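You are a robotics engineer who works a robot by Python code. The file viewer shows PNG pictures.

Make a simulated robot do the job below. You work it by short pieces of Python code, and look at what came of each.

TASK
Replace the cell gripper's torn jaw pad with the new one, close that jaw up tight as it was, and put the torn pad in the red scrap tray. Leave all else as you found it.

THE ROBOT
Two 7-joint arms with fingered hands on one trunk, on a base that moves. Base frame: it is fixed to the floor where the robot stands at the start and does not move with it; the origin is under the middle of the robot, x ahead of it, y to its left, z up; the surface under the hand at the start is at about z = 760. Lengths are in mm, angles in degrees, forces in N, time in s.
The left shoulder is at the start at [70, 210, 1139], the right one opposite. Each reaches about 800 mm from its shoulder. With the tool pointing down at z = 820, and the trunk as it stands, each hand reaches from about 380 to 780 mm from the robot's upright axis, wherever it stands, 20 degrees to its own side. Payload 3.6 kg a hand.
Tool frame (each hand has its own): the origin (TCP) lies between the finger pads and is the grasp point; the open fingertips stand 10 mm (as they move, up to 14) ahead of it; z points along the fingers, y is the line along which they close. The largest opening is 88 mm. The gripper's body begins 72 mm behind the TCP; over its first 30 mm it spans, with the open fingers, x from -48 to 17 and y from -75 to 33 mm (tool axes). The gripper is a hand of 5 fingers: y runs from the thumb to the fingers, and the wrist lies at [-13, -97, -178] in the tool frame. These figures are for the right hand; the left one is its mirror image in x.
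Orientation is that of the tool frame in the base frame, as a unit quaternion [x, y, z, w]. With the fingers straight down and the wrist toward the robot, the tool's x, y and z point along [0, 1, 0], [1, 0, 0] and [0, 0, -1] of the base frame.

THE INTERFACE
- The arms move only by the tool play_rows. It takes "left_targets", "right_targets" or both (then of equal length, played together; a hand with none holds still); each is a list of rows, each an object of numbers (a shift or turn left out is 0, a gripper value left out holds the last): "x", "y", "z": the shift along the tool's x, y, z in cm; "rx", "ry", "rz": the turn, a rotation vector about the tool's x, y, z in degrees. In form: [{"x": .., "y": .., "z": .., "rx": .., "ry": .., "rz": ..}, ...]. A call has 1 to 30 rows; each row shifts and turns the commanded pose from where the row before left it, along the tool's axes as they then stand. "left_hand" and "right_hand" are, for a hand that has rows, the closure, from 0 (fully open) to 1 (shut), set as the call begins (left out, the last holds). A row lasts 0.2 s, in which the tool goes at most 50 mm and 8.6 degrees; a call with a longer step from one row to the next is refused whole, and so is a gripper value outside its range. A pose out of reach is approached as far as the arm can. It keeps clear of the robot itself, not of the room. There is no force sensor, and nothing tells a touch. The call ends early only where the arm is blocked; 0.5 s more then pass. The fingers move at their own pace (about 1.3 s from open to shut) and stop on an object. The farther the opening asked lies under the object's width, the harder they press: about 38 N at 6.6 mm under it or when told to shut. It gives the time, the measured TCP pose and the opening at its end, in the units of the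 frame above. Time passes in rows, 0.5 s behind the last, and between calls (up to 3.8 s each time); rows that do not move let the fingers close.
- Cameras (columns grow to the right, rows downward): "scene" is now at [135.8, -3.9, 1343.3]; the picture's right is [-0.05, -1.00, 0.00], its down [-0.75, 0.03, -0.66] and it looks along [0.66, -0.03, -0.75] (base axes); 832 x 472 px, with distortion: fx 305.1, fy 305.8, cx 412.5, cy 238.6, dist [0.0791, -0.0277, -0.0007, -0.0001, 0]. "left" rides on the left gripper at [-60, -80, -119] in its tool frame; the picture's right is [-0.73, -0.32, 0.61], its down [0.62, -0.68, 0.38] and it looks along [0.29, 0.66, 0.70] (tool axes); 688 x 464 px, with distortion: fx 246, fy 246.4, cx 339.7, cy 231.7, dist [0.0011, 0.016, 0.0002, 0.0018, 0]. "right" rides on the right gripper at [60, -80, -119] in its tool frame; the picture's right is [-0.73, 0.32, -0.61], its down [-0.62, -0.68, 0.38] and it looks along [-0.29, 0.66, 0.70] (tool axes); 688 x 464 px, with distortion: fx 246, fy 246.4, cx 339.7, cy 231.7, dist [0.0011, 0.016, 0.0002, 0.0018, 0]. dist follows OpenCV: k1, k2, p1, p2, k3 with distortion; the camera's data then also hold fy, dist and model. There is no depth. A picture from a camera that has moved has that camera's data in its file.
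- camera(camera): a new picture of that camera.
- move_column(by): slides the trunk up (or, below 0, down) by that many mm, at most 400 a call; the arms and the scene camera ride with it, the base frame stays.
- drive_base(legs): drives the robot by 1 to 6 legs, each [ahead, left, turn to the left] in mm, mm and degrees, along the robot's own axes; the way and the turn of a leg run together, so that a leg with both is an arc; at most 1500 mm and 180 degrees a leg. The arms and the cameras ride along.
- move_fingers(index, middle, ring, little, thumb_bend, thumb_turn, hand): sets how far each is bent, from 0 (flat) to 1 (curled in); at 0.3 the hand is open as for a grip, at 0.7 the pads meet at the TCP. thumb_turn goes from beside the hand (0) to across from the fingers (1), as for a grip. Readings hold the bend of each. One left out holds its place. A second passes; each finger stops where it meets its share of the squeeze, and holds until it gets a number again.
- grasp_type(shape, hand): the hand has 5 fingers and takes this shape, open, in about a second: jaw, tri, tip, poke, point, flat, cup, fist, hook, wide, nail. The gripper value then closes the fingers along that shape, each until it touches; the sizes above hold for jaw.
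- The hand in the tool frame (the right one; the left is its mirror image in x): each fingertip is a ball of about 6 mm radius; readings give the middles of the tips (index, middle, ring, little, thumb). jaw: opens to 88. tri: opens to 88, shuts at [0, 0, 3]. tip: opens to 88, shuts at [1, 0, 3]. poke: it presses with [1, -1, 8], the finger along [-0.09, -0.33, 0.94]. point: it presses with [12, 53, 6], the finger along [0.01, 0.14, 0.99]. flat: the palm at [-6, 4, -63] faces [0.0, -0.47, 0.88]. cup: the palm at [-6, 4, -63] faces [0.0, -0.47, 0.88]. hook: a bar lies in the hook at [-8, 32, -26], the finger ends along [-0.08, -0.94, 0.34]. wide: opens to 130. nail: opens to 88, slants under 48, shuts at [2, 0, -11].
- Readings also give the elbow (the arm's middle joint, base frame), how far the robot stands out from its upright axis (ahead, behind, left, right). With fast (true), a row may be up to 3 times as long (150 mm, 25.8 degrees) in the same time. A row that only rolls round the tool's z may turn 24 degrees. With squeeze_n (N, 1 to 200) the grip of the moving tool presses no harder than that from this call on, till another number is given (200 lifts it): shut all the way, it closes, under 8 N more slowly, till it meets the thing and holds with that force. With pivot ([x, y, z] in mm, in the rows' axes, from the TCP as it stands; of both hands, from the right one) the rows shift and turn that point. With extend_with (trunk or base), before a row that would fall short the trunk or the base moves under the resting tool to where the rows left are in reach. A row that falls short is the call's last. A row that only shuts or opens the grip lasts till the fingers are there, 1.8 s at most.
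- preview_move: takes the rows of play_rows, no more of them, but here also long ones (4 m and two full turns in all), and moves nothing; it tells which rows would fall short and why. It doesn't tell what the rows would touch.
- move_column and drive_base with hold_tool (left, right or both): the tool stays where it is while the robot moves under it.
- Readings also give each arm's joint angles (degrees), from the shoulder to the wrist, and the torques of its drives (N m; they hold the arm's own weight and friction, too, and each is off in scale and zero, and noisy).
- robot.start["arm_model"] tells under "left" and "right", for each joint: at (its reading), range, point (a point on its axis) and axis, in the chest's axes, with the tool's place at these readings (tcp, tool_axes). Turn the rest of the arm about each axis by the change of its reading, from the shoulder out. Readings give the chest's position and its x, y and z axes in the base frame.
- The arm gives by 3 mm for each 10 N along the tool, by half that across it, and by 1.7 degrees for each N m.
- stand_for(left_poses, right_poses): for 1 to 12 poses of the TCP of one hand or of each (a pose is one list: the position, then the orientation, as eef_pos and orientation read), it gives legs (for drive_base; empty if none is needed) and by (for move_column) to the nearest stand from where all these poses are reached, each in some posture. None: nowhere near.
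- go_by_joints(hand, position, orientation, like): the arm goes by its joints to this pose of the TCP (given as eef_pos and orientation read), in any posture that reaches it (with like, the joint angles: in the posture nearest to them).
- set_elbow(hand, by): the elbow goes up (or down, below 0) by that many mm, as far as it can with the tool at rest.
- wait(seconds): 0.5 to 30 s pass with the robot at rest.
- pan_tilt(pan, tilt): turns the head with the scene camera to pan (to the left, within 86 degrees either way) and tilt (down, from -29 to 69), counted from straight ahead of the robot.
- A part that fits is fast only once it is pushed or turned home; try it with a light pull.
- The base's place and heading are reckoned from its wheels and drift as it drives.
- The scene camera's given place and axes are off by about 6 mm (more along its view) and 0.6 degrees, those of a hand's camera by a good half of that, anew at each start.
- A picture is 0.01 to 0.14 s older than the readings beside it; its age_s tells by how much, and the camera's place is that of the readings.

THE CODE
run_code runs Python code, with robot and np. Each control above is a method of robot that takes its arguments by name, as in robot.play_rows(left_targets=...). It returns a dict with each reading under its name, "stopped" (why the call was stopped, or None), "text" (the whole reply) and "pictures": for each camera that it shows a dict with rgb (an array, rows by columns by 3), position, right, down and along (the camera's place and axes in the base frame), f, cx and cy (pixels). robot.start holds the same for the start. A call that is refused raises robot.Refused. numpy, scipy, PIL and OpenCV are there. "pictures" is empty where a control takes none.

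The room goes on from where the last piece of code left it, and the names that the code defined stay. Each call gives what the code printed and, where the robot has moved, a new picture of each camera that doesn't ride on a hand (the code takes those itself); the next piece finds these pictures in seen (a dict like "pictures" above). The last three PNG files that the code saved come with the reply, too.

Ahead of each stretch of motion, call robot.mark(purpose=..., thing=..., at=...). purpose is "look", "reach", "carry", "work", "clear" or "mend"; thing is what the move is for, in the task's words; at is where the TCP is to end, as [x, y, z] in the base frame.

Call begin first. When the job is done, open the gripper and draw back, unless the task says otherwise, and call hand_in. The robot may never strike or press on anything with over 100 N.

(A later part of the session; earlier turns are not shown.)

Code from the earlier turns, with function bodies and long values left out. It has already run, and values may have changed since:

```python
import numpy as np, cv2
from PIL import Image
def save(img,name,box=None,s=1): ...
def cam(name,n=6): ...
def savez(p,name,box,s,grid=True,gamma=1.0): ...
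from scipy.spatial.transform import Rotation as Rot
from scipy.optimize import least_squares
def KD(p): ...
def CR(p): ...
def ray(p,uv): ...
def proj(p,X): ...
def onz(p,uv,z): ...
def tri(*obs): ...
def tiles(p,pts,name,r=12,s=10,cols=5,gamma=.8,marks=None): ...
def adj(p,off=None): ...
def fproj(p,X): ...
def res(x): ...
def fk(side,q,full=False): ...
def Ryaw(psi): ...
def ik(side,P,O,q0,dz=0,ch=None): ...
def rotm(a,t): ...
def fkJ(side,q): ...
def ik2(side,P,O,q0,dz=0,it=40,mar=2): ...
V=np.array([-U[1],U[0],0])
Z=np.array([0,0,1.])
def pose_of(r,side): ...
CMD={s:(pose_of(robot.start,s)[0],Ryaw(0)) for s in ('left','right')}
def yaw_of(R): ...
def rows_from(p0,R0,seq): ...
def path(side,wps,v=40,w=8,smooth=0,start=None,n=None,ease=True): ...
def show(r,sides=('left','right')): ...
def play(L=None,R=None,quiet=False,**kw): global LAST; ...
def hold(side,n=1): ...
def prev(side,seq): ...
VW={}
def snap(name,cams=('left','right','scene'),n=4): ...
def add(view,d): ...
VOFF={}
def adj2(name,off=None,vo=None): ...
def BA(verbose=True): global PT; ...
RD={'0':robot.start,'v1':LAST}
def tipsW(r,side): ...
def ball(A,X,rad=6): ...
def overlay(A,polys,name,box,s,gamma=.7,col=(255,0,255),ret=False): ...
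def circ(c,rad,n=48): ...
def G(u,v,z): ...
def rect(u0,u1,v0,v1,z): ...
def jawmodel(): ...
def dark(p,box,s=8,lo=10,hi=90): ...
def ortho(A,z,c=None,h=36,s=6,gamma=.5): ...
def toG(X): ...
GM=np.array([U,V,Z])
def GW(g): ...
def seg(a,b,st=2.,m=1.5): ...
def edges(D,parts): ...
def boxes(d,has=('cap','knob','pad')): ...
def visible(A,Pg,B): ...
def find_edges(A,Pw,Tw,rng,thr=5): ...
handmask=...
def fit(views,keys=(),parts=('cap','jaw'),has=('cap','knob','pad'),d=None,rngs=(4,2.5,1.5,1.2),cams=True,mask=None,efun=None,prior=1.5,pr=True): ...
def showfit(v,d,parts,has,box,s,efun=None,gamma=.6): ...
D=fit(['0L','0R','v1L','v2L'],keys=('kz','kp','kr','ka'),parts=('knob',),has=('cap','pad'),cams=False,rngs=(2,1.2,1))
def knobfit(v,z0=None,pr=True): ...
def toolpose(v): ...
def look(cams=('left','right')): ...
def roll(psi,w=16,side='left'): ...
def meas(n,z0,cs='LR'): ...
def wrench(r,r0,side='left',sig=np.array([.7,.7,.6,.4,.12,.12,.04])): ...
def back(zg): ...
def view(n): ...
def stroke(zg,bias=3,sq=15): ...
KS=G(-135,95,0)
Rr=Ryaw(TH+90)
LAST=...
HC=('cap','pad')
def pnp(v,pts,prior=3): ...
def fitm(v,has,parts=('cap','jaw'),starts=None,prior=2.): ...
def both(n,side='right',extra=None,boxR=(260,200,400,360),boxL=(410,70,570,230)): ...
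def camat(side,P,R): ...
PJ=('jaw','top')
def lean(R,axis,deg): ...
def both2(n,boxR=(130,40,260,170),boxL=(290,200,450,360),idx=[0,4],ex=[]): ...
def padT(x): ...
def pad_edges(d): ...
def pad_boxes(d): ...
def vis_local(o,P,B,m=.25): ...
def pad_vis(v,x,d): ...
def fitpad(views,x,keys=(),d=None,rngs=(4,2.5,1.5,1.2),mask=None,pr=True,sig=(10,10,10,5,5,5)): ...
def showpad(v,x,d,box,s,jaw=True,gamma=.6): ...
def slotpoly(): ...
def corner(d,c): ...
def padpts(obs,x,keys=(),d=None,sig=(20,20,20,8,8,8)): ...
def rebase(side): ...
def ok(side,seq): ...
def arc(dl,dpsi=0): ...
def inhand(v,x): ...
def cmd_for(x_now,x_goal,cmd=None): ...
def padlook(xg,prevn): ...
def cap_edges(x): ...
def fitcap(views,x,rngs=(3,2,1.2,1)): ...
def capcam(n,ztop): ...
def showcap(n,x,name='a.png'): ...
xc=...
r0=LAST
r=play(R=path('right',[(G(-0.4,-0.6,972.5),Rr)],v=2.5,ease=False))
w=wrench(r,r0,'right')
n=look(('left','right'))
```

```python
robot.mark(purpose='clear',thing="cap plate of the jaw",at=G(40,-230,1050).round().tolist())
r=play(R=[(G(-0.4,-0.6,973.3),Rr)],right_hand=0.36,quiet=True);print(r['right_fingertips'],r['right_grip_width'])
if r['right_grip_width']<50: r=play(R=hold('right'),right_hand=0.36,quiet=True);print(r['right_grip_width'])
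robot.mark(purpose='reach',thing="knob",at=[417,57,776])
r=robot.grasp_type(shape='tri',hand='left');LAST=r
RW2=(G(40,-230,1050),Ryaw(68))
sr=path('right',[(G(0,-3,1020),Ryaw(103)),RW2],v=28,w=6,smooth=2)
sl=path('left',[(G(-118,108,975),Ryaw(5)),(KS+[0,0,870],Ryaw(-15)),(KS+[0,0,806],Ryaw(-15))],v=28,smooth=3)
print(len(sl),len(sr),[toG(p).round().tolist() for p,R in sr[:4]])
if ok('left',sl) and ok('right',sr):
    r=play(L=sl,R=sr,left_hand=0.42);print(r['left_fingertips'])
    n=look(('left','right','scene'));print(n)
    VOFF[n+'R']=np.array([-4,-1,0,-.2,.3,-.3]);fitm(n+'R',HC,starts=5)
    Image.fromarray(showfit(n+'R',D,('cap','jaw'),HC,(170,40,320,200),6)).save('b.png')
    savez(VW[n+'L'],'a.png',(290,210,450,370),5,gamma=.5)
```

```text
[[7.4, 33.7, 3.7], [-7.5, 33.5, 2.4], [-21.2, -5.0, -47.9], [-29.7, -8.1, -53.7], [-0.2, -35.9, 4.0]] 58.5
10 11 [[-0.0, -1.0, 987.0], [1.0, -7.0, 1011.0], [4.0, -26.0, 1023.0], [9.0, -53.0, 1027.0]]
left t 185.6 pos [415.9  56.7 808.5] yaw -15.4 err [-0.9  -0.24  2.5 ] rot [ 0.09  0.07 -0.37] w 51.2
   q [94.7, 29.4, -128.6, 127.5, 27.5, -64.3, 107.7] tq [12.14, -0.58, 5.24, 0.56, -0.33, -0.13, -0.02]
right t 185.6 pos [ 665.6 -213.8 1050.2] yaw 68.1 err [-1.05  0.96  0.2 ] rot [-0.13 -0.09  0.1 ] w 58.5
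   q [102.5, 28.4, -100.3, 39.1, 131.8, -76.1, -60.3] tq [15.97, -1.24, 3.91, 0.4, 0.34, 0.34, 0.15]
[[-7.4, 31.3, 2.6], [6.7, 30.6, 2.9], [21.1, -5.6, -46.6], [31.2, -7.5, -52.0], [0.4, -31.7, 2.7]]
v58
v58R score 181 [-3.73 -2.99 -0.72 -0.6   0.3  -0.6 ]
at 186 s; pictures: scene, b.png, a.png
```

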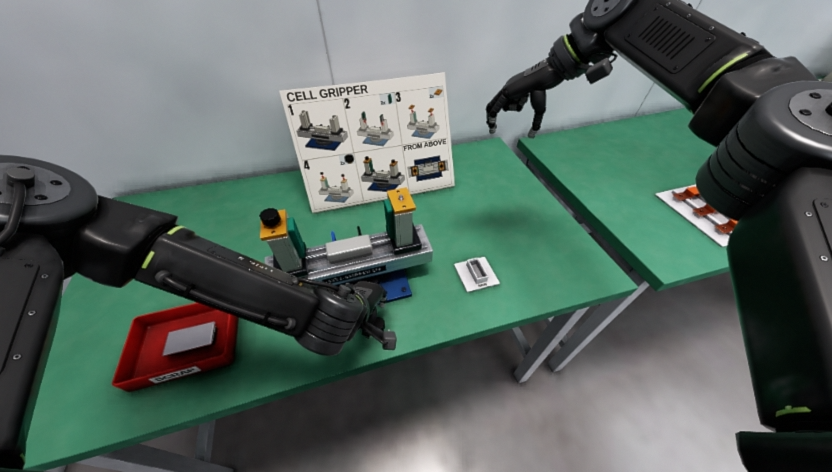

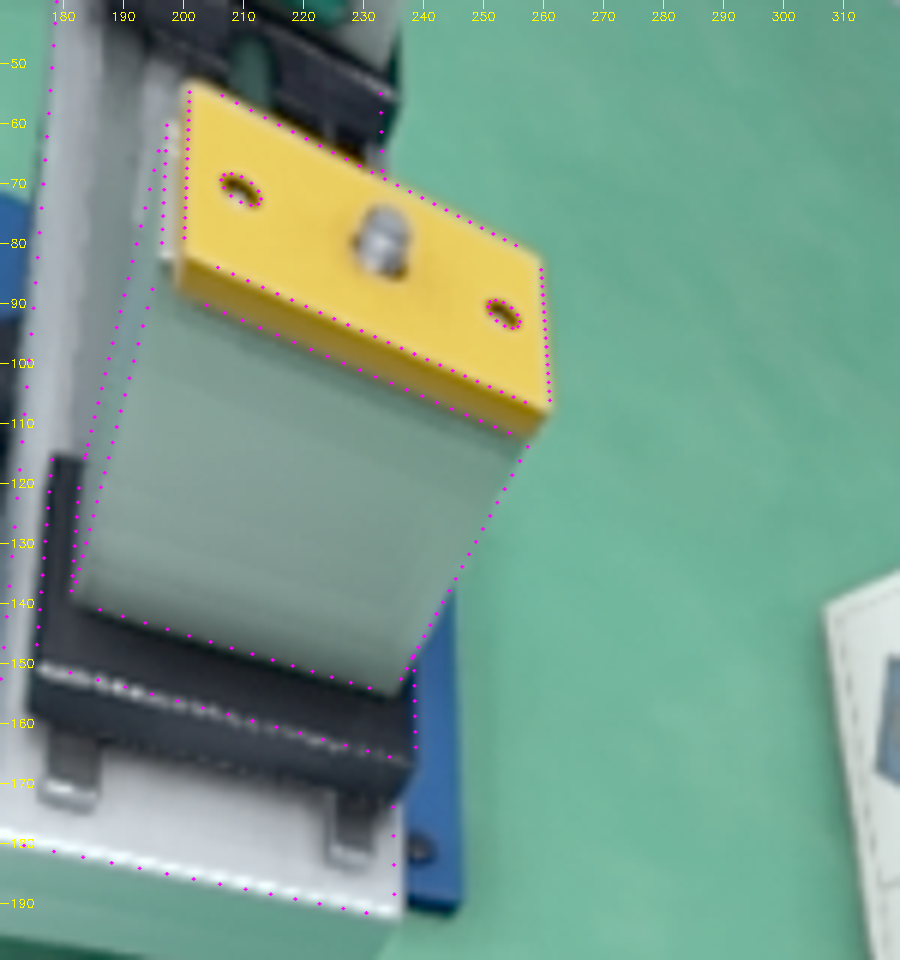

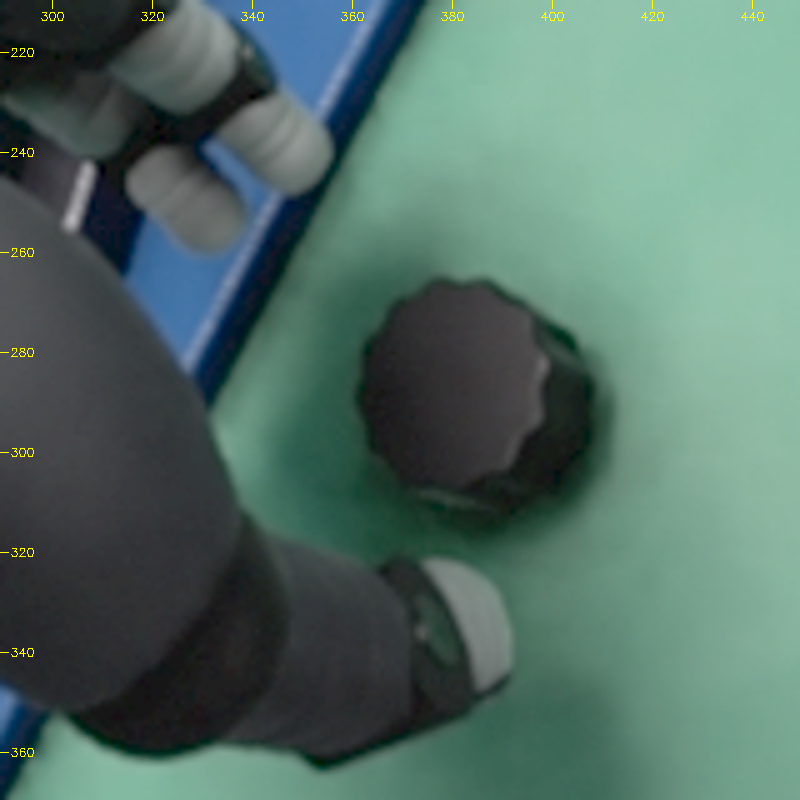

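```python
def knob_free(v,g0,fixz=False,pr=True):
    best=None
    for kp in (0,10,20):
        d=dict(D,ku=g0[0],kv=g0[1],kz=g0[2],kp=kp)
        for rng in (4,2,1.2,1):
            Pg,Tg=edges(d,('knob',));A=adj2(v);q,n_,o,w=find_edges(A,GW(Pg),Tg@GM,rng,thr=4);o&=~handmask(v,q)
            def res(y):
                dd=dict(d,ku=y[0],kv=y[1],kz=y[2],kp=y[3]);e=((fproj(A,GW(edges(dd,('knob',))[0][o]))-q[o])*n_[o]).sum(1)/(rng*.25)
                return np.r_[w[o]*np.sign(e)*np.sqrt(np.log1p(e*e)),(y[2]-g0[2])/(.01 if fixz else 3)]
            s=least_squares(res,[d['ku'],d['kv'],d['kz'],d['kp']],max_nfev=20);d.update(zip(('ku','kv','kz','kp'),s.x))
        e=((fproj(A,GW(edges(d,('knob',))[0]))-q)*n_).sum(1);sc=(w*o*np.exp(-(e/.3)**2)).sum()
        if best is None or sc>best[0]:best=(sc,d)
    d=best[1];g=np.array([d['ku'],d['kv'],d['kz']]);p,R=toolpose(v) if VW[v]['cam']=='left' else (np.zeros(3),np.eye(3))
    if pr: print(v,'knob top',g,'phase %.1f'%(d['kp']%30),'score %.0f'%best[0],'in tool',R.T@(GW(g)-p))
    return g,d
for v in ('v26L','v27L','v58L'):
    VOFF[v]=np.zeros(6)
    g=toG(RD['v26']['left_eef_pos']);g,d=knob_free(v,[g[0]+(-2 if v=='v58L' else 0),g[1],779.5],fixz=True)
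for v,z in (('v22L',1000.2),('v23L',1030.),('v20L',998.4),('v21L',998.5),('v2L',993.93)): knob_free(v,[0,0,z],fixz=True)
print(RD['v26']['left_eef_pos'],RD['v58']['left_eef_pos'])
```

```text
v26L knob top [-135.41   90.16  779.5 ] phase 2.3 score 24 in tool [-4.08 -1.11 -3.78]
v27L knob top [-133.57   91.08  779.5 ] phase 26.6 score 19 in tool [-1.31  1.4  -6.6 ]
v58L knob top [-133.67   91.58  779.5 ] phase 7.1 score 37 in tool [-1.88  3.7  28.99]
v22L knob top [  -0.15   -0.48 1000.2 ] phase 28.5 score 27 in tool [-2.08  0.19 -5.79]
v23L knob top [  -0.25   -0.41 1030.  ] phase 19.2 score 21 in tool [-1.08 -0.08 -7.03]
v20L knob top [  0.    -0.54 998.4 ] phase 26.2 score 27 in tool [-3.65 -0.64 -4.38]
v21L knob top [  0.24  -0.31 998.5 ] phase 25.1 score 36 in tool [-0.74 -2.03 -5.6 ]
v2L knob top [  0.22  -0.17 993.93] phase 0.3 score 39 in tool [ 0.12 -0.37 -3.68]
[419.7, 55.8, 775.7] [415.9, 56.7, 808.5]
at 186 s; pictures: none, as the robot has not moved
```

```python
KP=KS+[2.9,-0.9,0]
r=play(L=path('left',[(KP+[0,0,790],Ryaw(-15)),(KP+[0,0,774.3],Ryaw(-15))],v=9,smooth=1))
n=look(('left',));VOFF[n+'L']=np.zeros(6)
box=(310,230,420,340)
Image.fromarray(np.hstack([overlay(adj2(v),[],'',box,5,gamma=.5,ret=True) for v in ('v27L',n+'L')])).save('a.png')
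```

```text
left t 187.2 pos [420.5  57.3 775. ] yaw -15.4 err [0.8  1.26 0.7 ] rot [ 0.09  0.07 -0.37] w 51.2
   q [88.0, 29.6, -127.3, 123.1, 23.2, -63.9, 106.1] tq [11.59, -0.84, 5.21, 0.62, -0.41, -0.17, 0.04]
at 187 s; pictures: scene, a.png
```

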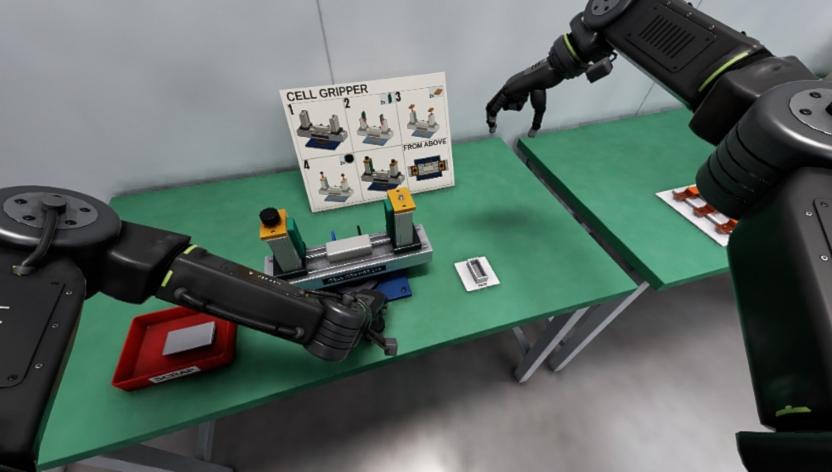

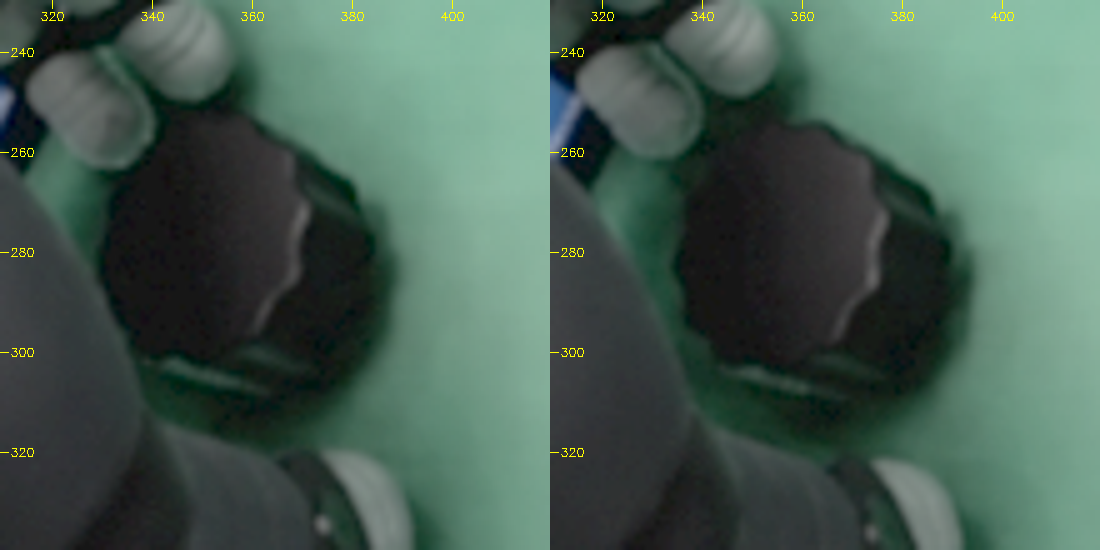

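```python
KP2=KP+[-2.5,-0.9,0]
r=play(L=[(KP2+[0,0,774.3],Ryaw(-15))]*2,left_hand=1.0,squeeze_n=14)
if r['left_grip_width']>24: r=play(L=hold('left'),left_hand=1.0)
print(r['left_fingertips'])
n0=look(('left',));VOFF[n0+'L']=np.zeros(6)
robot.mark(purpose='carry',thing="knob",at=[571,-2,995])
seq=path('left',[(KP2+[0,0,880],Ryaw(-15)),(KS+[30,-10,1020],Ryaw(15)),(G(-15,3,1030),Ryaw(60)),(G(-1,0,1010),Ryaw(66))],v=32,smooth=3)
print(len(seq),[toG(p).round().tolist() for p,R in seq])
if 17<r['left_grip_width']<24 and ok('left',seq):
    r=play(L=seq);print(r['left_fingertips'])
n=look(('left','right'));print(n)
VOFF[n+'R']=VOFF['v58R'].copy();VOFF[n+'L']=VOFF['v23L'].copy()
fit([n+'L'],has=HC,rngs=(4,2,1.2));fit([n+'R'],has=HC,rngs=(3,2,1.2))
Image.fromarray(np.hstack([overlay(adj2(v),[],'',(310,230,430,350),4,gamma=.5,ret=True) for v in ('v23L',n0+'L',n+'L')])).save('a.png')
overlay(adj2(n+'R'),[],'b.png',(180,10,300,130),7,gamma=.5)
```

```text
left t 188.3 pos [416.6  55.8 775.2] yaw -15.4 err [-0.6   0.66  0.9 ] rot [ 0.09  0.07 -0.37] w 26.8
   q [87.7, 29.4, -127.2, 123.4, 22.9, -64.5, 106.4] tq [11.95, -0.58, 5.12, 0.99, -0.33, -0.12, -0.03]
left t 189.2 pos [416.6  55.8 775.3] yaw -15.4 err [-0.6   0.66  1.  ] rot [ 0.09  0.07 -0.37] w 19.7
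   q [87.7, 29.4, -127.2, 123.4, 22.9, -64.5, 106.4] tq [11.83, -0.38, 5.27, 0.99, -0.34, -0.09, -0.02]
[[-8.3, 16.0, 4.6], [6.6, 14.2, 3.2], [20.4, -6.3, -49.6], [30.1, -7.4, -55.3], [-0.4, -19.2, 2.9]]
16 [[-135.0, 93.0, 789.0], [-135.0, 93.0, 820.0], [-135.0, 93.0, 850.0], [-133.0, 92.0, 880.0], [-129.0, 90.0, 910.0], [-124.0, 87.0, 939.0], [-118.0, 83.0, 969.0], [-111.0, 79.0, 995.0], [-101.0, 72.0, 1013.0], [-88.0, 62.0, 1022.0], [-73.0, 49.0, 1024.0], [-57.0, 37.0, 1025.0], [-41.0, 24.0, 1027.0], [-26.0, 13.0, 1025.0], [-9.0, 4.0, 1016.0], [-1.0, 0.0, 1010.0]]
left t 193.7 pos [ 571.2    0.3 1010.4] yaw 65.8 err [1.08 2.32 0.4 ] rot [ 0.05  0.22 -0.24] w 19.2
   q [127.1, -17.3, -144.3, 65.1, 124.4, -80.6, 121.3] tq [14.46, 4.0, 1.62, -4.39, -0.41, -0.14, 0.06]
[[-7.0, 16.4, 4.3], [8.1, 13.3, 2.1], [21.6, -3.4, -54.5], [30.9, -4.4, -59.2], [1.3, -18.3, 1.7]]
v61
v61L 182 med 0.26 [ 1.01  0.94  1.4  -0.   -0.15 -0.  ]
v61R 299 med 0.25 [-3.92  0.15 -3.63 -0.2   0.37 -0.29]
at 194 s; pictures: scene, a.png, b.png
```

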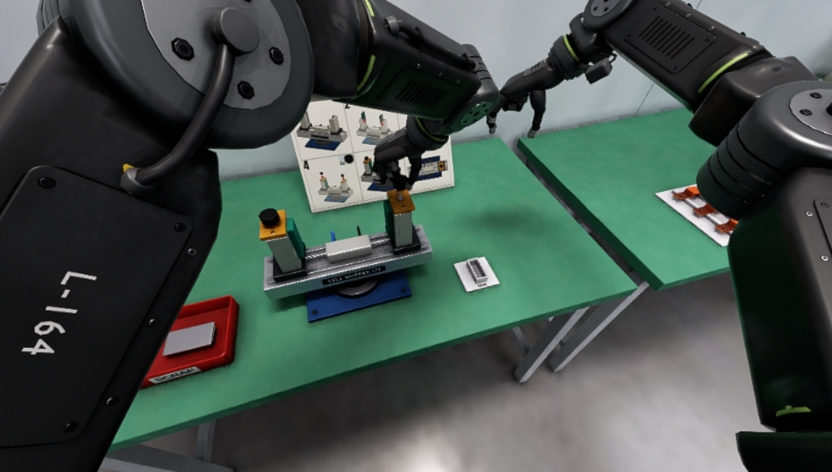

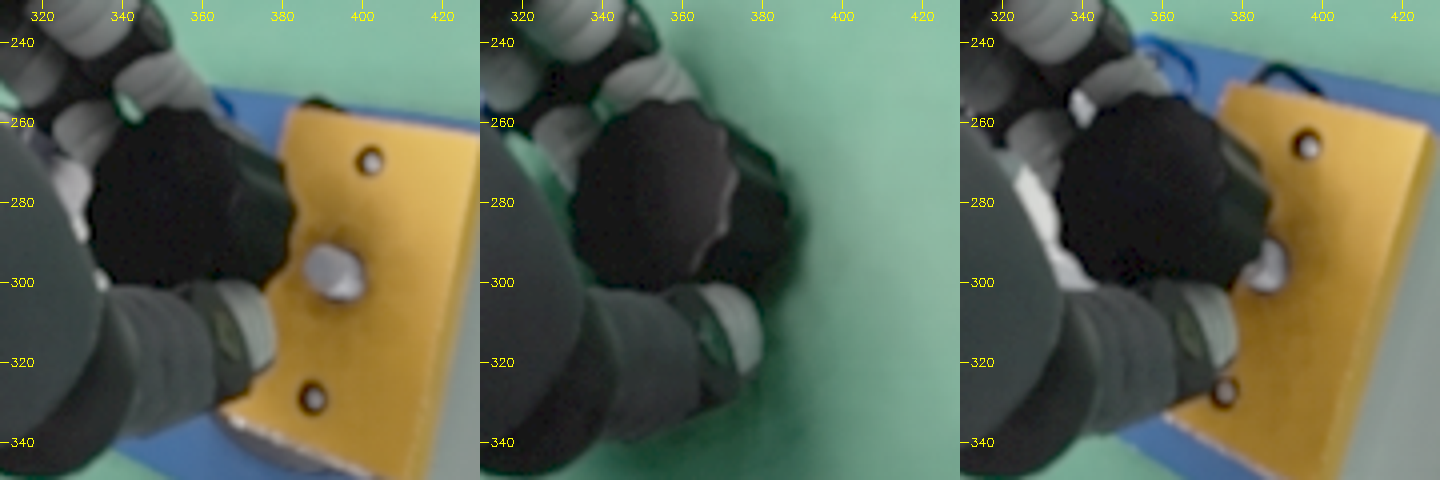

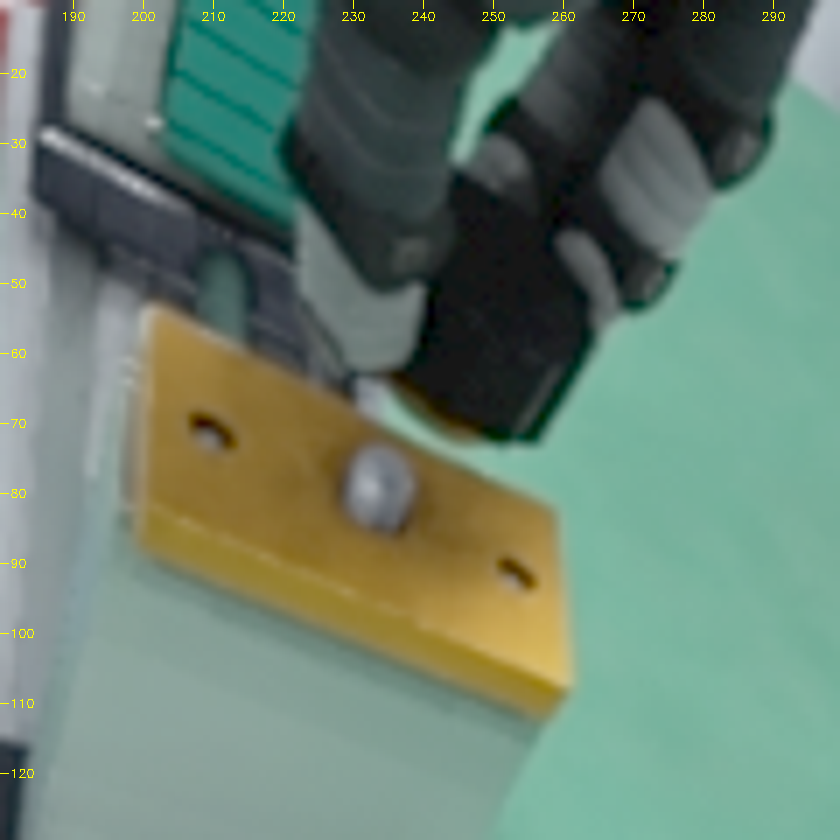

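```python
KD_=dict(kh=16.,cr=10.,H=21.7)
def knob_pts(x,kd,o):
    """x: u,v,z of top centre, tilt about u, v, phase. o: camera place in G"""
    R=Rot.from_rotvec(np.radians([x[3],x[4],0])).as_matrix();t=np.array(x[:3]);a=np.linspace(0,2*np.pi,72,endpoint=False)
    r=D['kr']+D['ka']*np.cos(12*(a-np.radians(x[5])));c,s=np.cos(a),np.sin(a);T=np.stack([-s,c,0*a],1)
    P=np.vstack([np.stack([r*c,r*s,0*a],1),np.stack([r*c,r*s,0*a-kd['kh']],1),np.stack([kd['cr']*c,kd['cr']*s,0*a-kd['H']],1)])
    ol=R.T@(o-t);face=(c*ol[0]+s*ol[1])/np.hypot(ol[0],ol[1])>.15
    k=(kd['H']-kd['kh'])/(ol[2]+kd['H']);Q=P[144:,:2]+(ol[:2]-P[144:,:2])*k
    vis=np.r_[np.ones(72,bool),face,face&(np.hypot(*Q.T)>14.6)]
    return P@R.T+t,np.vstack([T]*3)@R.T,vis
def fitknob(views,x,keys=(),sig=(3,3,3,4,4,30),rngs=(2.5,1.5,1),kd=None,pr=True):
    best=None
    for kp in (0,10,20):
        y=np.array(x,float);y[5]=kp;xi=y.copy();k=dict(kd or KD_)
        for rng in rngs:
            M=[]
            for v in views:
                A=adj2(v);o=toG(A['position']);P,T,vis=knob_pts(y,k,o);q,n_,okk,w=find_edges(A,GW(P),T@GM,rng,thr=4);okk&=vis&~handmask(v,q);M.append((A,o,q[okk],n_[okk],w[okk],okk))
            def res(z,raw=False):
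                kk=dict(k);kk.update(zip(keys,z[6:]));r=[(z[:6]-xi)/sig];sc=0
                for A,o,q,n_,w,okk in M:
                    e=((fproj(A,GW(knob_pts(z,kk,o)[0][okk]))-q)*n_).sum(1);sc+=(w*np.exp(-(e/.35)**2)).sum();e=e/(rng*.25);r.append(w*np.sign(e)*np.sqrt(np.log1p(e*e)))
                return sc if raw else np.concatenate(r)
            s=least_squares(res,np.r_[y,[k[a] for a in keys]],max_nfev=20);y=s.x[:6];k.update(zip(keys,s.x[6:]))
        sc=res(s.x,True)
        if best is None or sc>best[0]:best=(sc,y,k)
    sc,y,k=best;R=Rot.from_rotvec(np.radians([y[3],y[4],0])).as_matrix()
    if pr: print(views,'top',y[:3],'tilt',y[3:5],'phase %.1f'%(y[5]%30),'bottom',y[:3]+R@[0,0,-k['H']],'score %.0f'%sc,{a:round(k[a],1) for a in keys})
    return y,k
def showknob(v,x,box,s):
    A=adj2(v);P,T,vis=knob_pts(x,KD_,toG(A['position']));im=overlay(A,[circ(G(0,0,978),4)],'',box,s,gamma=.45,ret=True,col=(255,0,0))
    for q in (fproj(A,GW(P[vis]))+.5-box[:2])*s-.5: cv2.circle(im,(int(q[0]*16),int(q[1]*16)),18,(255,0,255),-1,cv2.LINE_AA,4)
    return im
y,k=fitknob(['0R','0L','v1L','v2L'],[0,0,993.93,0,0,0],keys=('kh',),sig=(.1,.1,.1,.1,.1,30));KD_['kh']=k['kh']
fitknob(['v23L','v23R'],[0,0,1030,0,0,0]);fitknob(['v22L','v22R'],[0,0,1000,0,0,0])
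p,R=toolpose('v61L');print(toG(p))
for z in (1013,1015): y,k=fitknob(['v61L','v61R'],[1.5,0,z,0,0,0],keys=('cr',),rngs=(4,2.5,1.5,1))
KD_['cr']=k['cr']
Image.fromarray(np.hstack([showknob('v61L',y,(315,235,405,325),8),showknob('v61R',y,(200,10,290,100),8)])).save('a.png')
```

```text
['0R', '0L', 'v1L', 'v2L'] top [ -0.04   0.   993.95] tilt [ 0.1  -0.03] phase 0.1 bottom [ -0.03   0.04 972.25] score 192 {'kh': np.float64(14.8)}
['v23L', 'v23R'] top [  -0.2    -0.51 1031.  ] tilt [-2.23  2.66] phase 20.6 bottom [  -1.2    -1.36 1009.34] score 60 {}
['v22L', 'v22R'] top [  -0.14   -0.39 1000.92] tilt [0.27 0.72] phase 26.7 bottom [ -0.41  -0.29 979.22] score 46 {}
[   0.24    2.38 1008.68]
['v61L', 'v61R'] top [   3.15   -3.06 1015.06] tilt [11.22  0.5 ] phase 24.2 bottom [  2.96   1.16 993.78] score 73 {'cr': np.float64(11.0)}
['v61L', 'v61R'] top [   3.16   -3.06 1015.05] tilt [11.07  0.68] phase 23.8 bottom [  2.91   1.11 993.76] score 77 {'cr': np.float64(7.6)}
at 194 s; pictures: a.png
```

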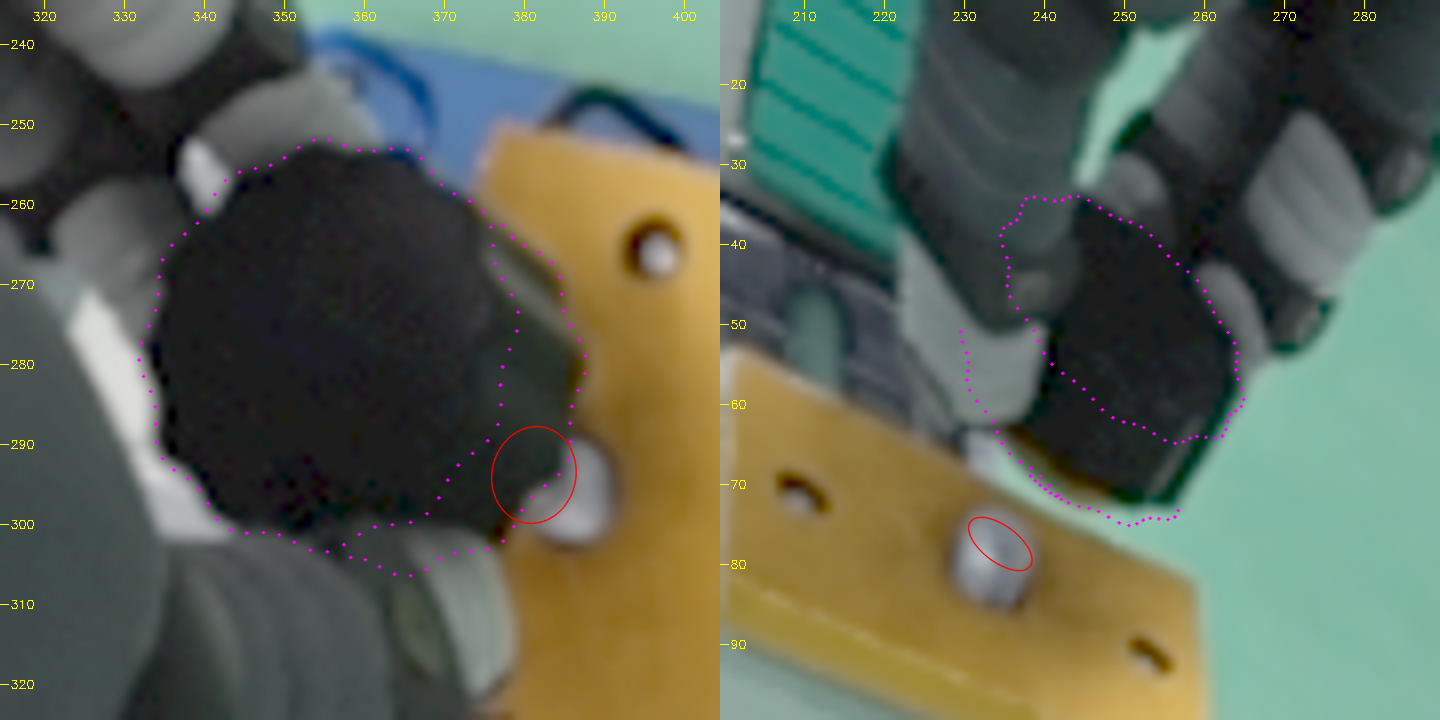

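```python
KD_['cr']=10.
res_=[]
for t0_ in ([4,0],[7,3],[10,0],[7,-3],[10,4]):
    y,k=fitknob(['v61L','v61R'],[2.8,-1.5,1015,t0_[0],t0_[1],0],rngs=(2,1.2,1));res_.append(y)
g=toG(RD['v60']['left_eef_pos']);fitknob(['v60L'],[g[0],g[1]-2,780,0,0,0],sig=(3,3,1,5,5,30));fitknob(['v59L'],[g[0],g[1]-2,780,0,0,0],sig=(3,3,1,5,5,30))
Image.fromarray(np.hstack([dark(VW['v61L'],(315,235,405,325),8,0,70),dark(VW['v61R'],(200,10,290,100),8,0,110)])).save('a.png')
```

```text
['v61L', 'v61R'] top [   3.15   -2.64 1014.72] tilt [9.84 0.41] phase 23.6 bottom [  3.     1.07 993.34] score 72 {}
['v61L', 'v61R'] top [   3.17   -2.65 1014.74] tilt [9.78 0.63] phase 23.6 bottom [  2.93   1.04 993.36] score 72 {}
['v61L', 'v61R'] top [   3.15   -2.75 1014.76] tilt [10.26  0.35] phase 23.2 bottom [  3.02   1.12 993.41] score 71 {}
['v61L', 'v61R'] top [   3.14   -2.74 1014.77] tilt [10.17  0.32] phase 23.4 bottom [  3.02   1.1  993.41] score 72 {}
['v61L', 'v61R'] top [   3.     -4.13 1015.59] tilt [15.28  1.2 ] phase 28.0 bottom [  2.55   1.59 994.66] score 55 {}
['v60L'] top [-138.04   91.73  782.17] tilt [0.78 0.31] phase 4.7 bottom [-138.16   92.03  760.48] score 42 {}
['v59L'] top [-136.09   91.11  781.47] tilt [-0.29  0.26] phase 6.9 bottom [-136.19   91.    759.77] score 34 {}
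at 194 s; pictures: a.png
```

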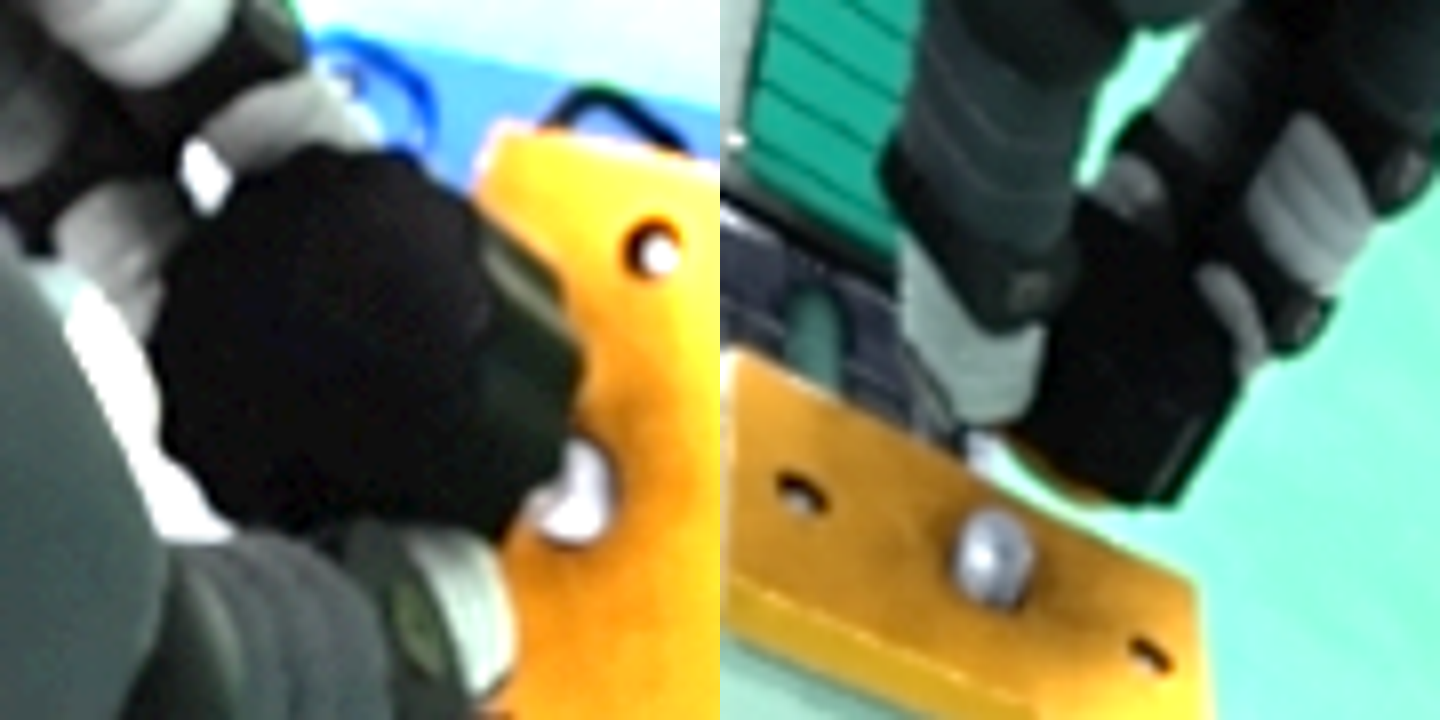

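```python
def knob_curves(x,kd=None):
    kd=kd or KD_;R=Rot.from_rotvec(np.radians([x[3],x[4],0])).as_matrix();t=np.array(x[:3]);a=np.linspace(0,2*np.pi,721)
    r=D['kr']+D['ka']*np.cos(12*(a-np.radians(x[5])));c,s=np.cos(a),np.sin(a)
    return {k:GW(P@R.T+t) for k,P in (('t',np.stack([r*c,r*s,0*a],1)),('b',np.stack([r*c,r*s,0*a-kd['kh']],1)),('c',np.stack([kd['cr']*c,kd['cr']*s,0*a-kd['H']],1)))}
def knob_manual(obs,x):
    best=None
    for kp in range(0,30,5):
        xi=np.array(x,float);xi[5]=kp
        def res(y):
            C=knob_curves(y);r=[];pc={}
            for v,k,uv in obs:
                if (v,k) not in pc: pc[v,k]=fproj(adj2(v),C[k])
                Q=pc[v,k];i=min(np.linalg.norm(Q-uv,axis=1).argmin(),719);t=Q[i+1]-Q[i];t/=np.linalg.norm(t);r.append(((uv[0]-Q[i,0])*t[1]-(uv[1]-Q[i,1])*t[0])/.5)
            return np.r_[r,(y-xi)/[5,5,5,8,8,30]]
        s=least_squares(res,xi,loss='soft_l1')
        if best is None or s.cost<best.cost:best=s
    y=best.x;R=Rot.from_rotvec(np.radians([y[3],y[4],0])).as_matrix()
    print('top',y[:3],'tilt',y[3:5],'ph',y[5].round(1),'bottom',y[:3]+R@[0,0,-21.7],'res',(best.fun[:-6]*.5).round(1),'sd',np.sqrt(np.diag(np.linalg.inv(best.jac.T@best.jac))));return y
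obs=[('v61R','b',(256,73)),('v61R','t',(264.9,56)),('v61R','b',(248.3,72.3)),('v61R','b',(235.8,63.3)),('v61R','c',(238.3,68)),('v61R','c',(243.9,71.6)),('v61R','t',(259.3,45)),('v61R','t',(246,34.5))]+[('v61L','t',p) for p in [(333,277.6),(354.3,252.6),(364.5,253.6),(374.5,260.8),(376,272),(373.3,279.5),(335,289.5),(343,300.5),(343.7,256),(335.3,266.5)]]+[('v61L','b',p) for p in [(384.5,269.3),(387.6,279.5),(385,292.6),(377,302)]]
y61=knob_manual(obs,[2.8,-1.5,1015,6,0,0])
Image.fromarray(np.hstack([showknob('v61L',y61,(315,235,405,325),8),showknob('v61R',y61,(200,10,290,100),8)])).save('a.png')
```

```text
top [   3.22   -2.92 1016.7 ] tilt [3.41 0.29] ph -1.3 bottom [  3.11  -1.63 995.04] res [ 0.3  0.6  0.1 -0.1  1.7  2.4  0.3 -0.5  0.6  0.7  0.1 -2.  -0.1  1.1  1.   0.3 -0.4  0.1  0.1  0.1 -0.2  0.2] sd [0.24 0.5  0.55 1.11 2.11 2.34]
at 194 s; pictures: a.png
```

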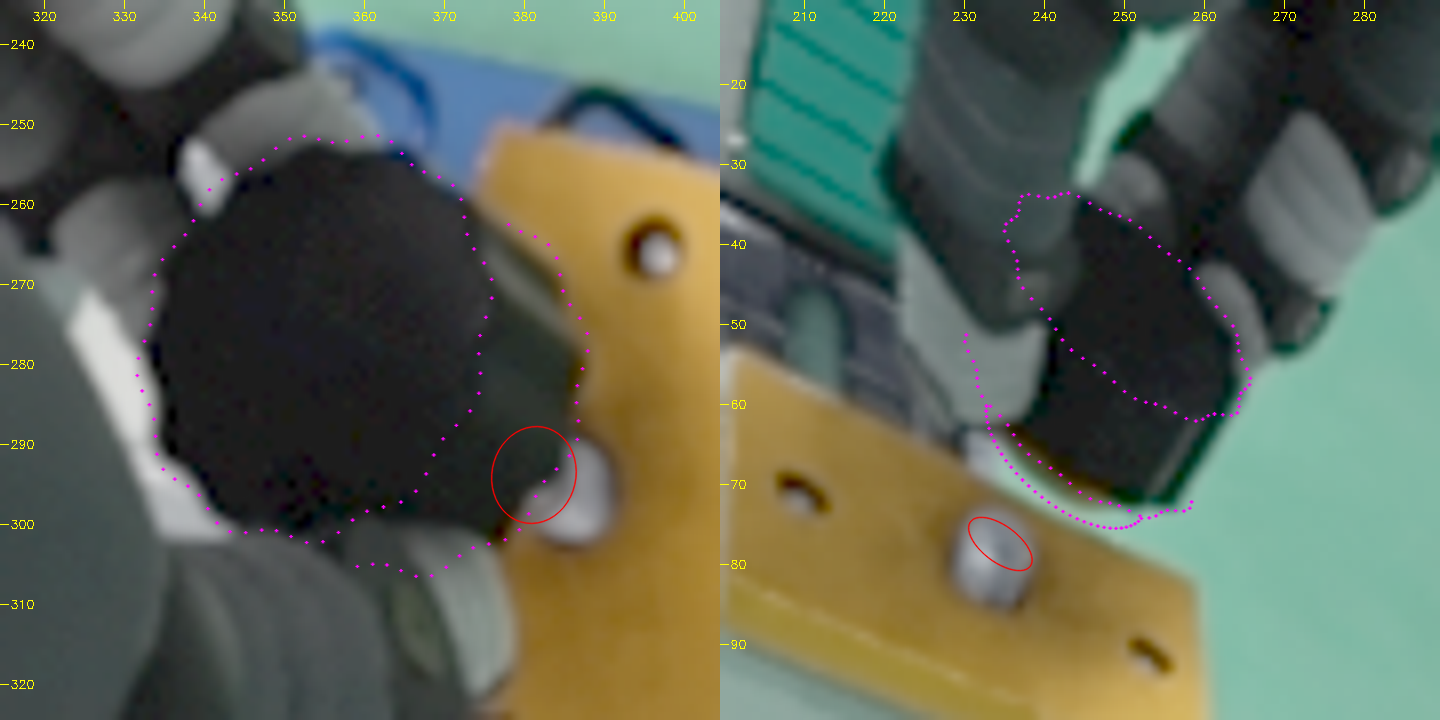

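```python
def rigid(b0,tilt0,b1,tilt1=(0,0),dpsi=0,cmd=None):
    P,R=cmd or CMD['left'];R0=Rot.from_rotvec(np.radians([*tilt0,0])).as_matrix();R1=Rot.from_rotvec(np.radians([*tilt1,0])).as_matrix()
    M=GM.T@R1@Rot.from_rotvec([0,0,np.radians(dpsi)]).as_matrix()@R0.T@GM
    return GW(b1)+M@(P-GW(b0)),M@R
tg=rigid([3.05,-0.4,994.],(4.7,.4),[0,0,980.5],dpsi=-6);print(toG(tg[0]),yaw_of(tg[1]))
seq=path('left',[tg],v=5,w=3)
def knoblook():
    n=look(('left','right'));print(n)
    VOFF[n+'R']=VOFF['v58R'].copy();VOFF[n+'L']=VOFF['v61L'].copy()
    fit([n+'L'],rngs=(4,2,1.2),pr=False);fit([n+'R'],rngs=(3,2,1.2),pr=False);print(VOFF[n+'L'],VOFF[n+'R']);return n
if ok('left',seq):
    r=play(L=seq);print(r['left_fingertips'])
    n=knoblook()
    y,k=fitknob([n+'L'],[0,0,1002,0,0,0],sig=(3,3,1,4,4,30),rngs=(2,1.2,1));y2,k=fitknob([n+'L',n+'R'],[0,0,1002,0,0,0],rngs=(2,1.2,1))
    Image.fromarray(np.hstack([showknob(n+'L',y,(315,235,405,325),8),showknob(n+'R',y,(195,20,285,110),8)])).save('a.png')
```

```text
[ -3.96   2.13 996.38] 59.902995267018504
left t 195.0 pos [566.4   1.4 996.6] yaw 60.1 err [-0.32  2.08  0.22] rot [-0.06  0.55  0.15] w 19.5
   q [127.0, -10.3, -138.4, 74.6, 115.7, -74.3, 125.1] tq [13.79, 3.6, 2.73, -3.75, -0.39, -0.13, -0.06]
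[[-8.7, 16.2, 2.5], [6.9, 13.2, 2.4], [21.6, -3.4, -54.5], [30.9, -4.4, -59.2], [1.3, -18.3, 1.7]]
v62
[-0.36 -0.    1.35  0.08 -0.04 -0.04] [-3.91 -0.7  -3.39 -0.29  0.37 -0.38]
['v62L'] top [   0.25    0.35 1001.6 ] tilt [0.47 0.61] phase 16.7 bottom [  0.02   0.53 979.9 ] score 48 {}
['v62L', 'v62R'] top [   0.1     0.28 1002.82] tilt [-3.26  1.74] phase 15.9 bottom [ -0.56  -0.96 981.17] score 72 {}
at 195 s; pictures: scene, a.png
```

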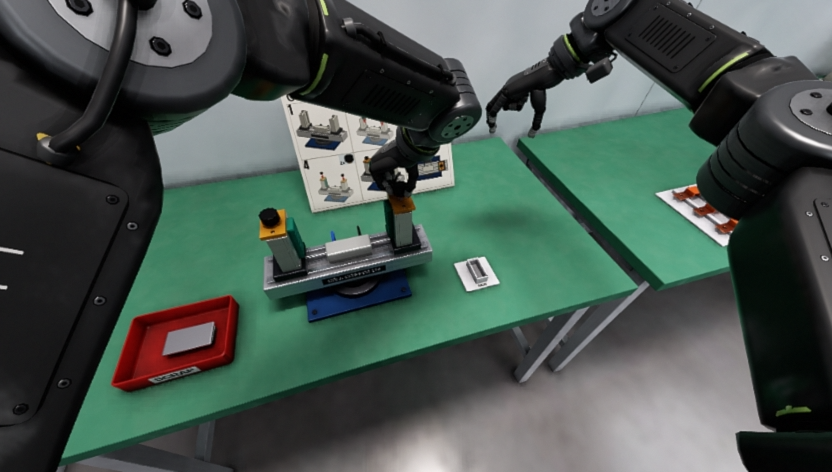

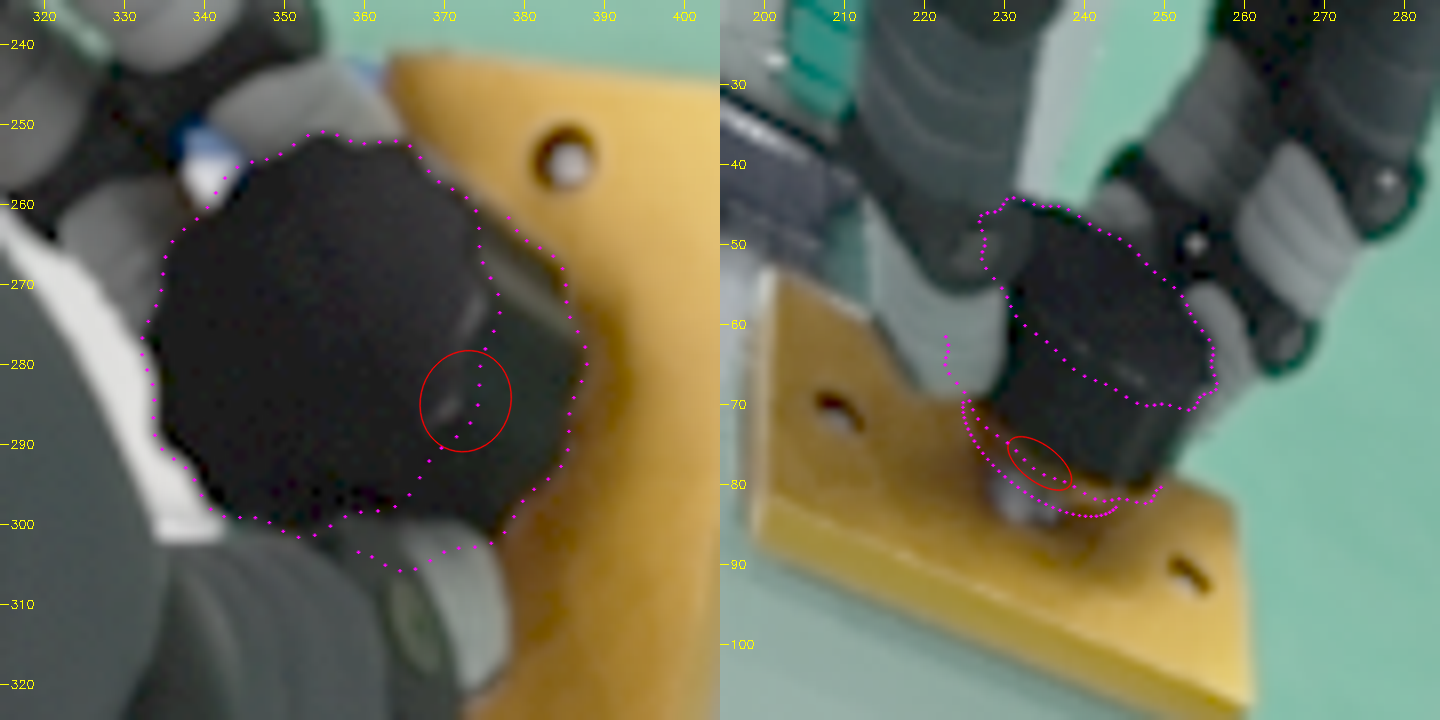

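```python
r0=LAST
robot.mark(purpose='work',thing="knob",at=[571,-2,990])
s1=rigid([-0.3,-0.2,980.6],(-2.2,1.),[0,0,979.3]);s2=(s1[0]-1.8*Z,s1[1]);s3=(s1[0]-3.6*Z,s1[1])
r=play(L=[s1,s2,s3]);print(r['left_fingertips']);wrench(r,r0)
n=knoblook()
y,k=fitknob([n+'L'],[0,0,999,0,0,0],sig=(3,3,1,4,4,30),rngs=(2,1.2,1));y2,k=fitknob([n+'L',n+'R'],[0,0,999,0,0,0],rngs=(2,1.2,1))
Image.fromarray(np.hstack([showknob(n+'L',y2,(315,235,405,325),8),showknob(n+'R',y2,(195,20,285,110),8)])).save('a.png')
```

```text
left t 195.9 pos [567.7   0.2 994.4] yaw 60.0 err [0.86 1.27 2.9 ] rot [-0.31  0.04  0.02] w 20.6
   q [124.3, -9.8, -135.0, 73.4, 110.4, -78.5, 126.8] tq [10.85, 2.63, 2.71, -2.88, 0.12, 0.13, -0.03]
[[-9.0, 16.4, 2.8], [6.2, 13.5, 1.5], [21.6, -3.4, -54.5], [30.9, -4.4, -59.2], [-0.9, -17.5, 1.9]]
F [ 0.4 -1.1 -5.1] M [0.07 0.07 0.14] sd [1.41 1.26 1.21 0.24 0.23 0.15] res [ 0.39  0.13 -0.17  0.21  0.    0.02  0.  ]
v63
[-0.26  1.49  1.93  0.08  0.05 -0.01] [-4.04 -0.78 -1.7  -0.19  0.55 -0.24]
['v63L'] top [  -0.21   -2.49 1001.01] tilt [ 3.5  -1.98] phase 20.8 bottom [  0.53  -1.16 979.37] score 42 {}
['v63L', 'v63R'] top [  -0.29   -2.45 1001.92] tilt [ 0.13 -0.82] phase 20.7 bottom [  0.02  -2.4  980.22] score 69 {}
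at 196 s; pictures: scene, a.png
```

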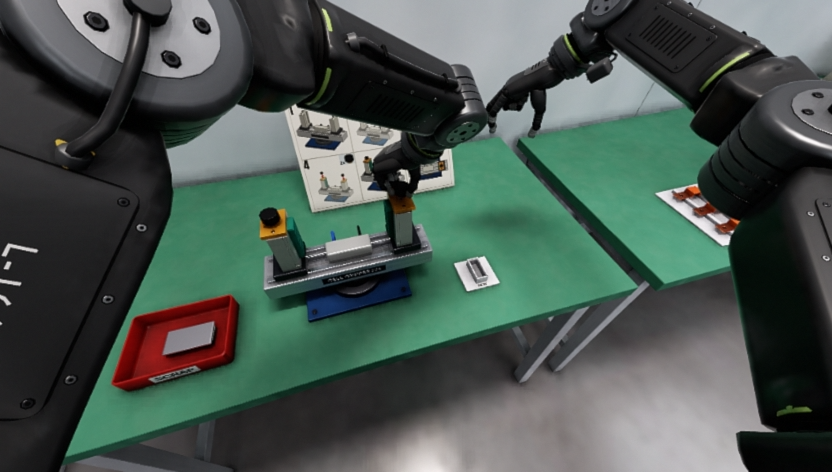

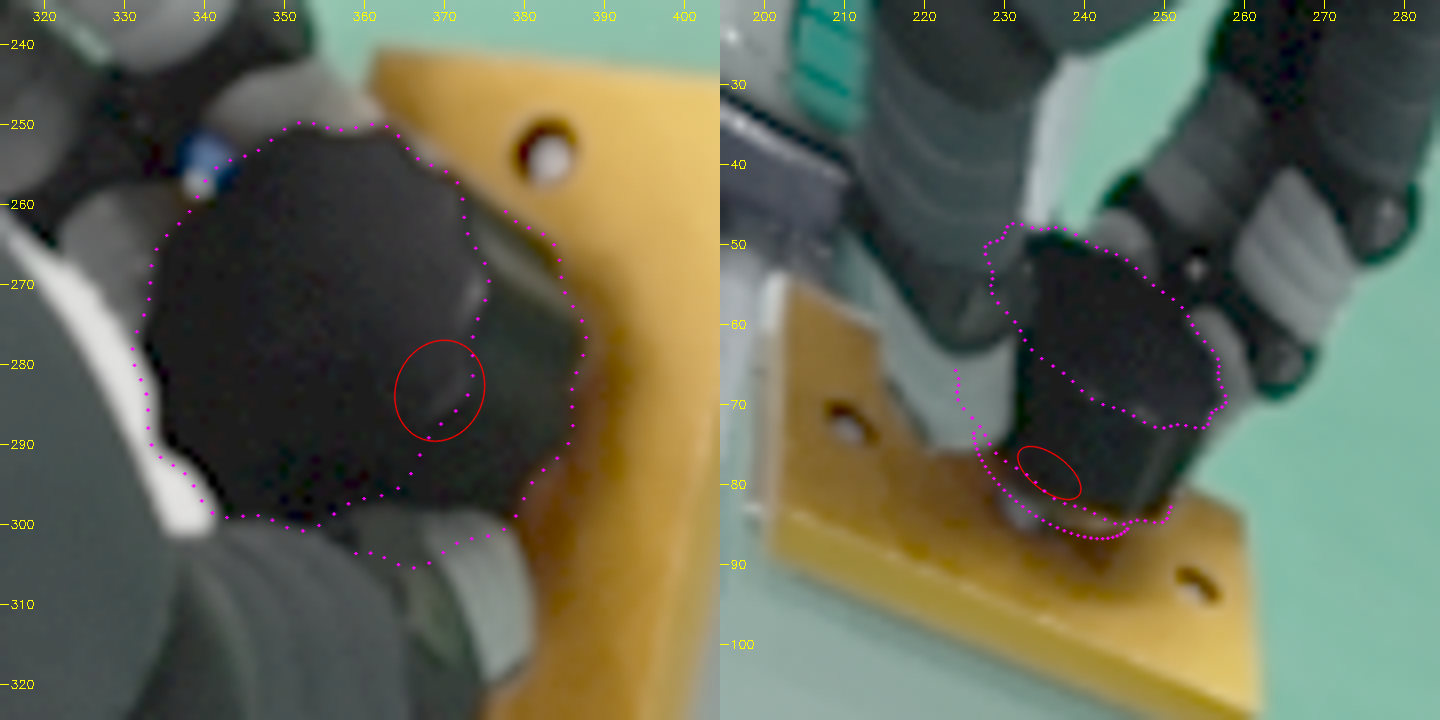

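```python
Pc,Rc=CMD['left'];Pn=Pc+1.8*V
r=play(L=[(Pc+0.9*V+2.2*Z,Rc),(Pn+2.0*Z,Rc),(Pn+0*Z,Rc),(Pn-1.2*Z,Rc)]);print(r['left_fingertips']);wrench(r,r0)
n=knoblook()
y,k=fitknob([n+'L'],[0,0,999.5,0,0,0],sig=(3,3,1,4,4,30),rngs=(2,1.2,1));y2,k=fitknob([n+'L',n+'R'],[0,0,999.5,0,0,0],rngs=(2,1.2,1))
Image.fromarray(np.hstack([showknob(n+'L',y2,(315,235,405,325),8),showknob(n+'R',y2,(195,20,285,110),8)])).save('a.png')
```

```text
left t 196.9 pos [566.1   0.5 993. ] yaw 60.0 err [-0.3  -0.18  2.7 ] rot [-0.31  0.04  0.02] w 19.7
   q [122.8, -7.8, -132.1, 74.0, 107.0, -80.6, 127.8] tq [10.31, 2.78, 1.79, -2.32, 0.2, -0.06, -0.12]
[[-9.0, 16.4, 2.8], [7.1, 13.1, 3.1], [21.6, -3.4, -54.5], [30.9, -4.4, -59.2], [0.1, -18.0, 1.1]]
F [-0.2  0.5 -6.6] M [0.05 0.04 0.06] sd [1.4  1.27 1.22 0.24 0.23 0.15] res [ 0.14  0.21  0.02  0.13 -0.    0.01  0.  ]
v64
[-0.61  0.92  2.36  0.14  0.1   0.06] [-4.82  0.24 -1.93 -0.19  0.45 -0.41]
['v64L'] top [  -0.57    0.22 1000.38] tilt [-0.28 -3.41] phase 19.7 bottom [  0.72   0.11 978.72] score 43 {}
['v64L', 'v64R'] top [  -0.7    -0.59 1000.55] tilt [ 4.11 -4.35] phase 19.9 bottom [  0.95   0.96 978.96] score 56 {}
at 197 s; pictures: scene, a.png
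```

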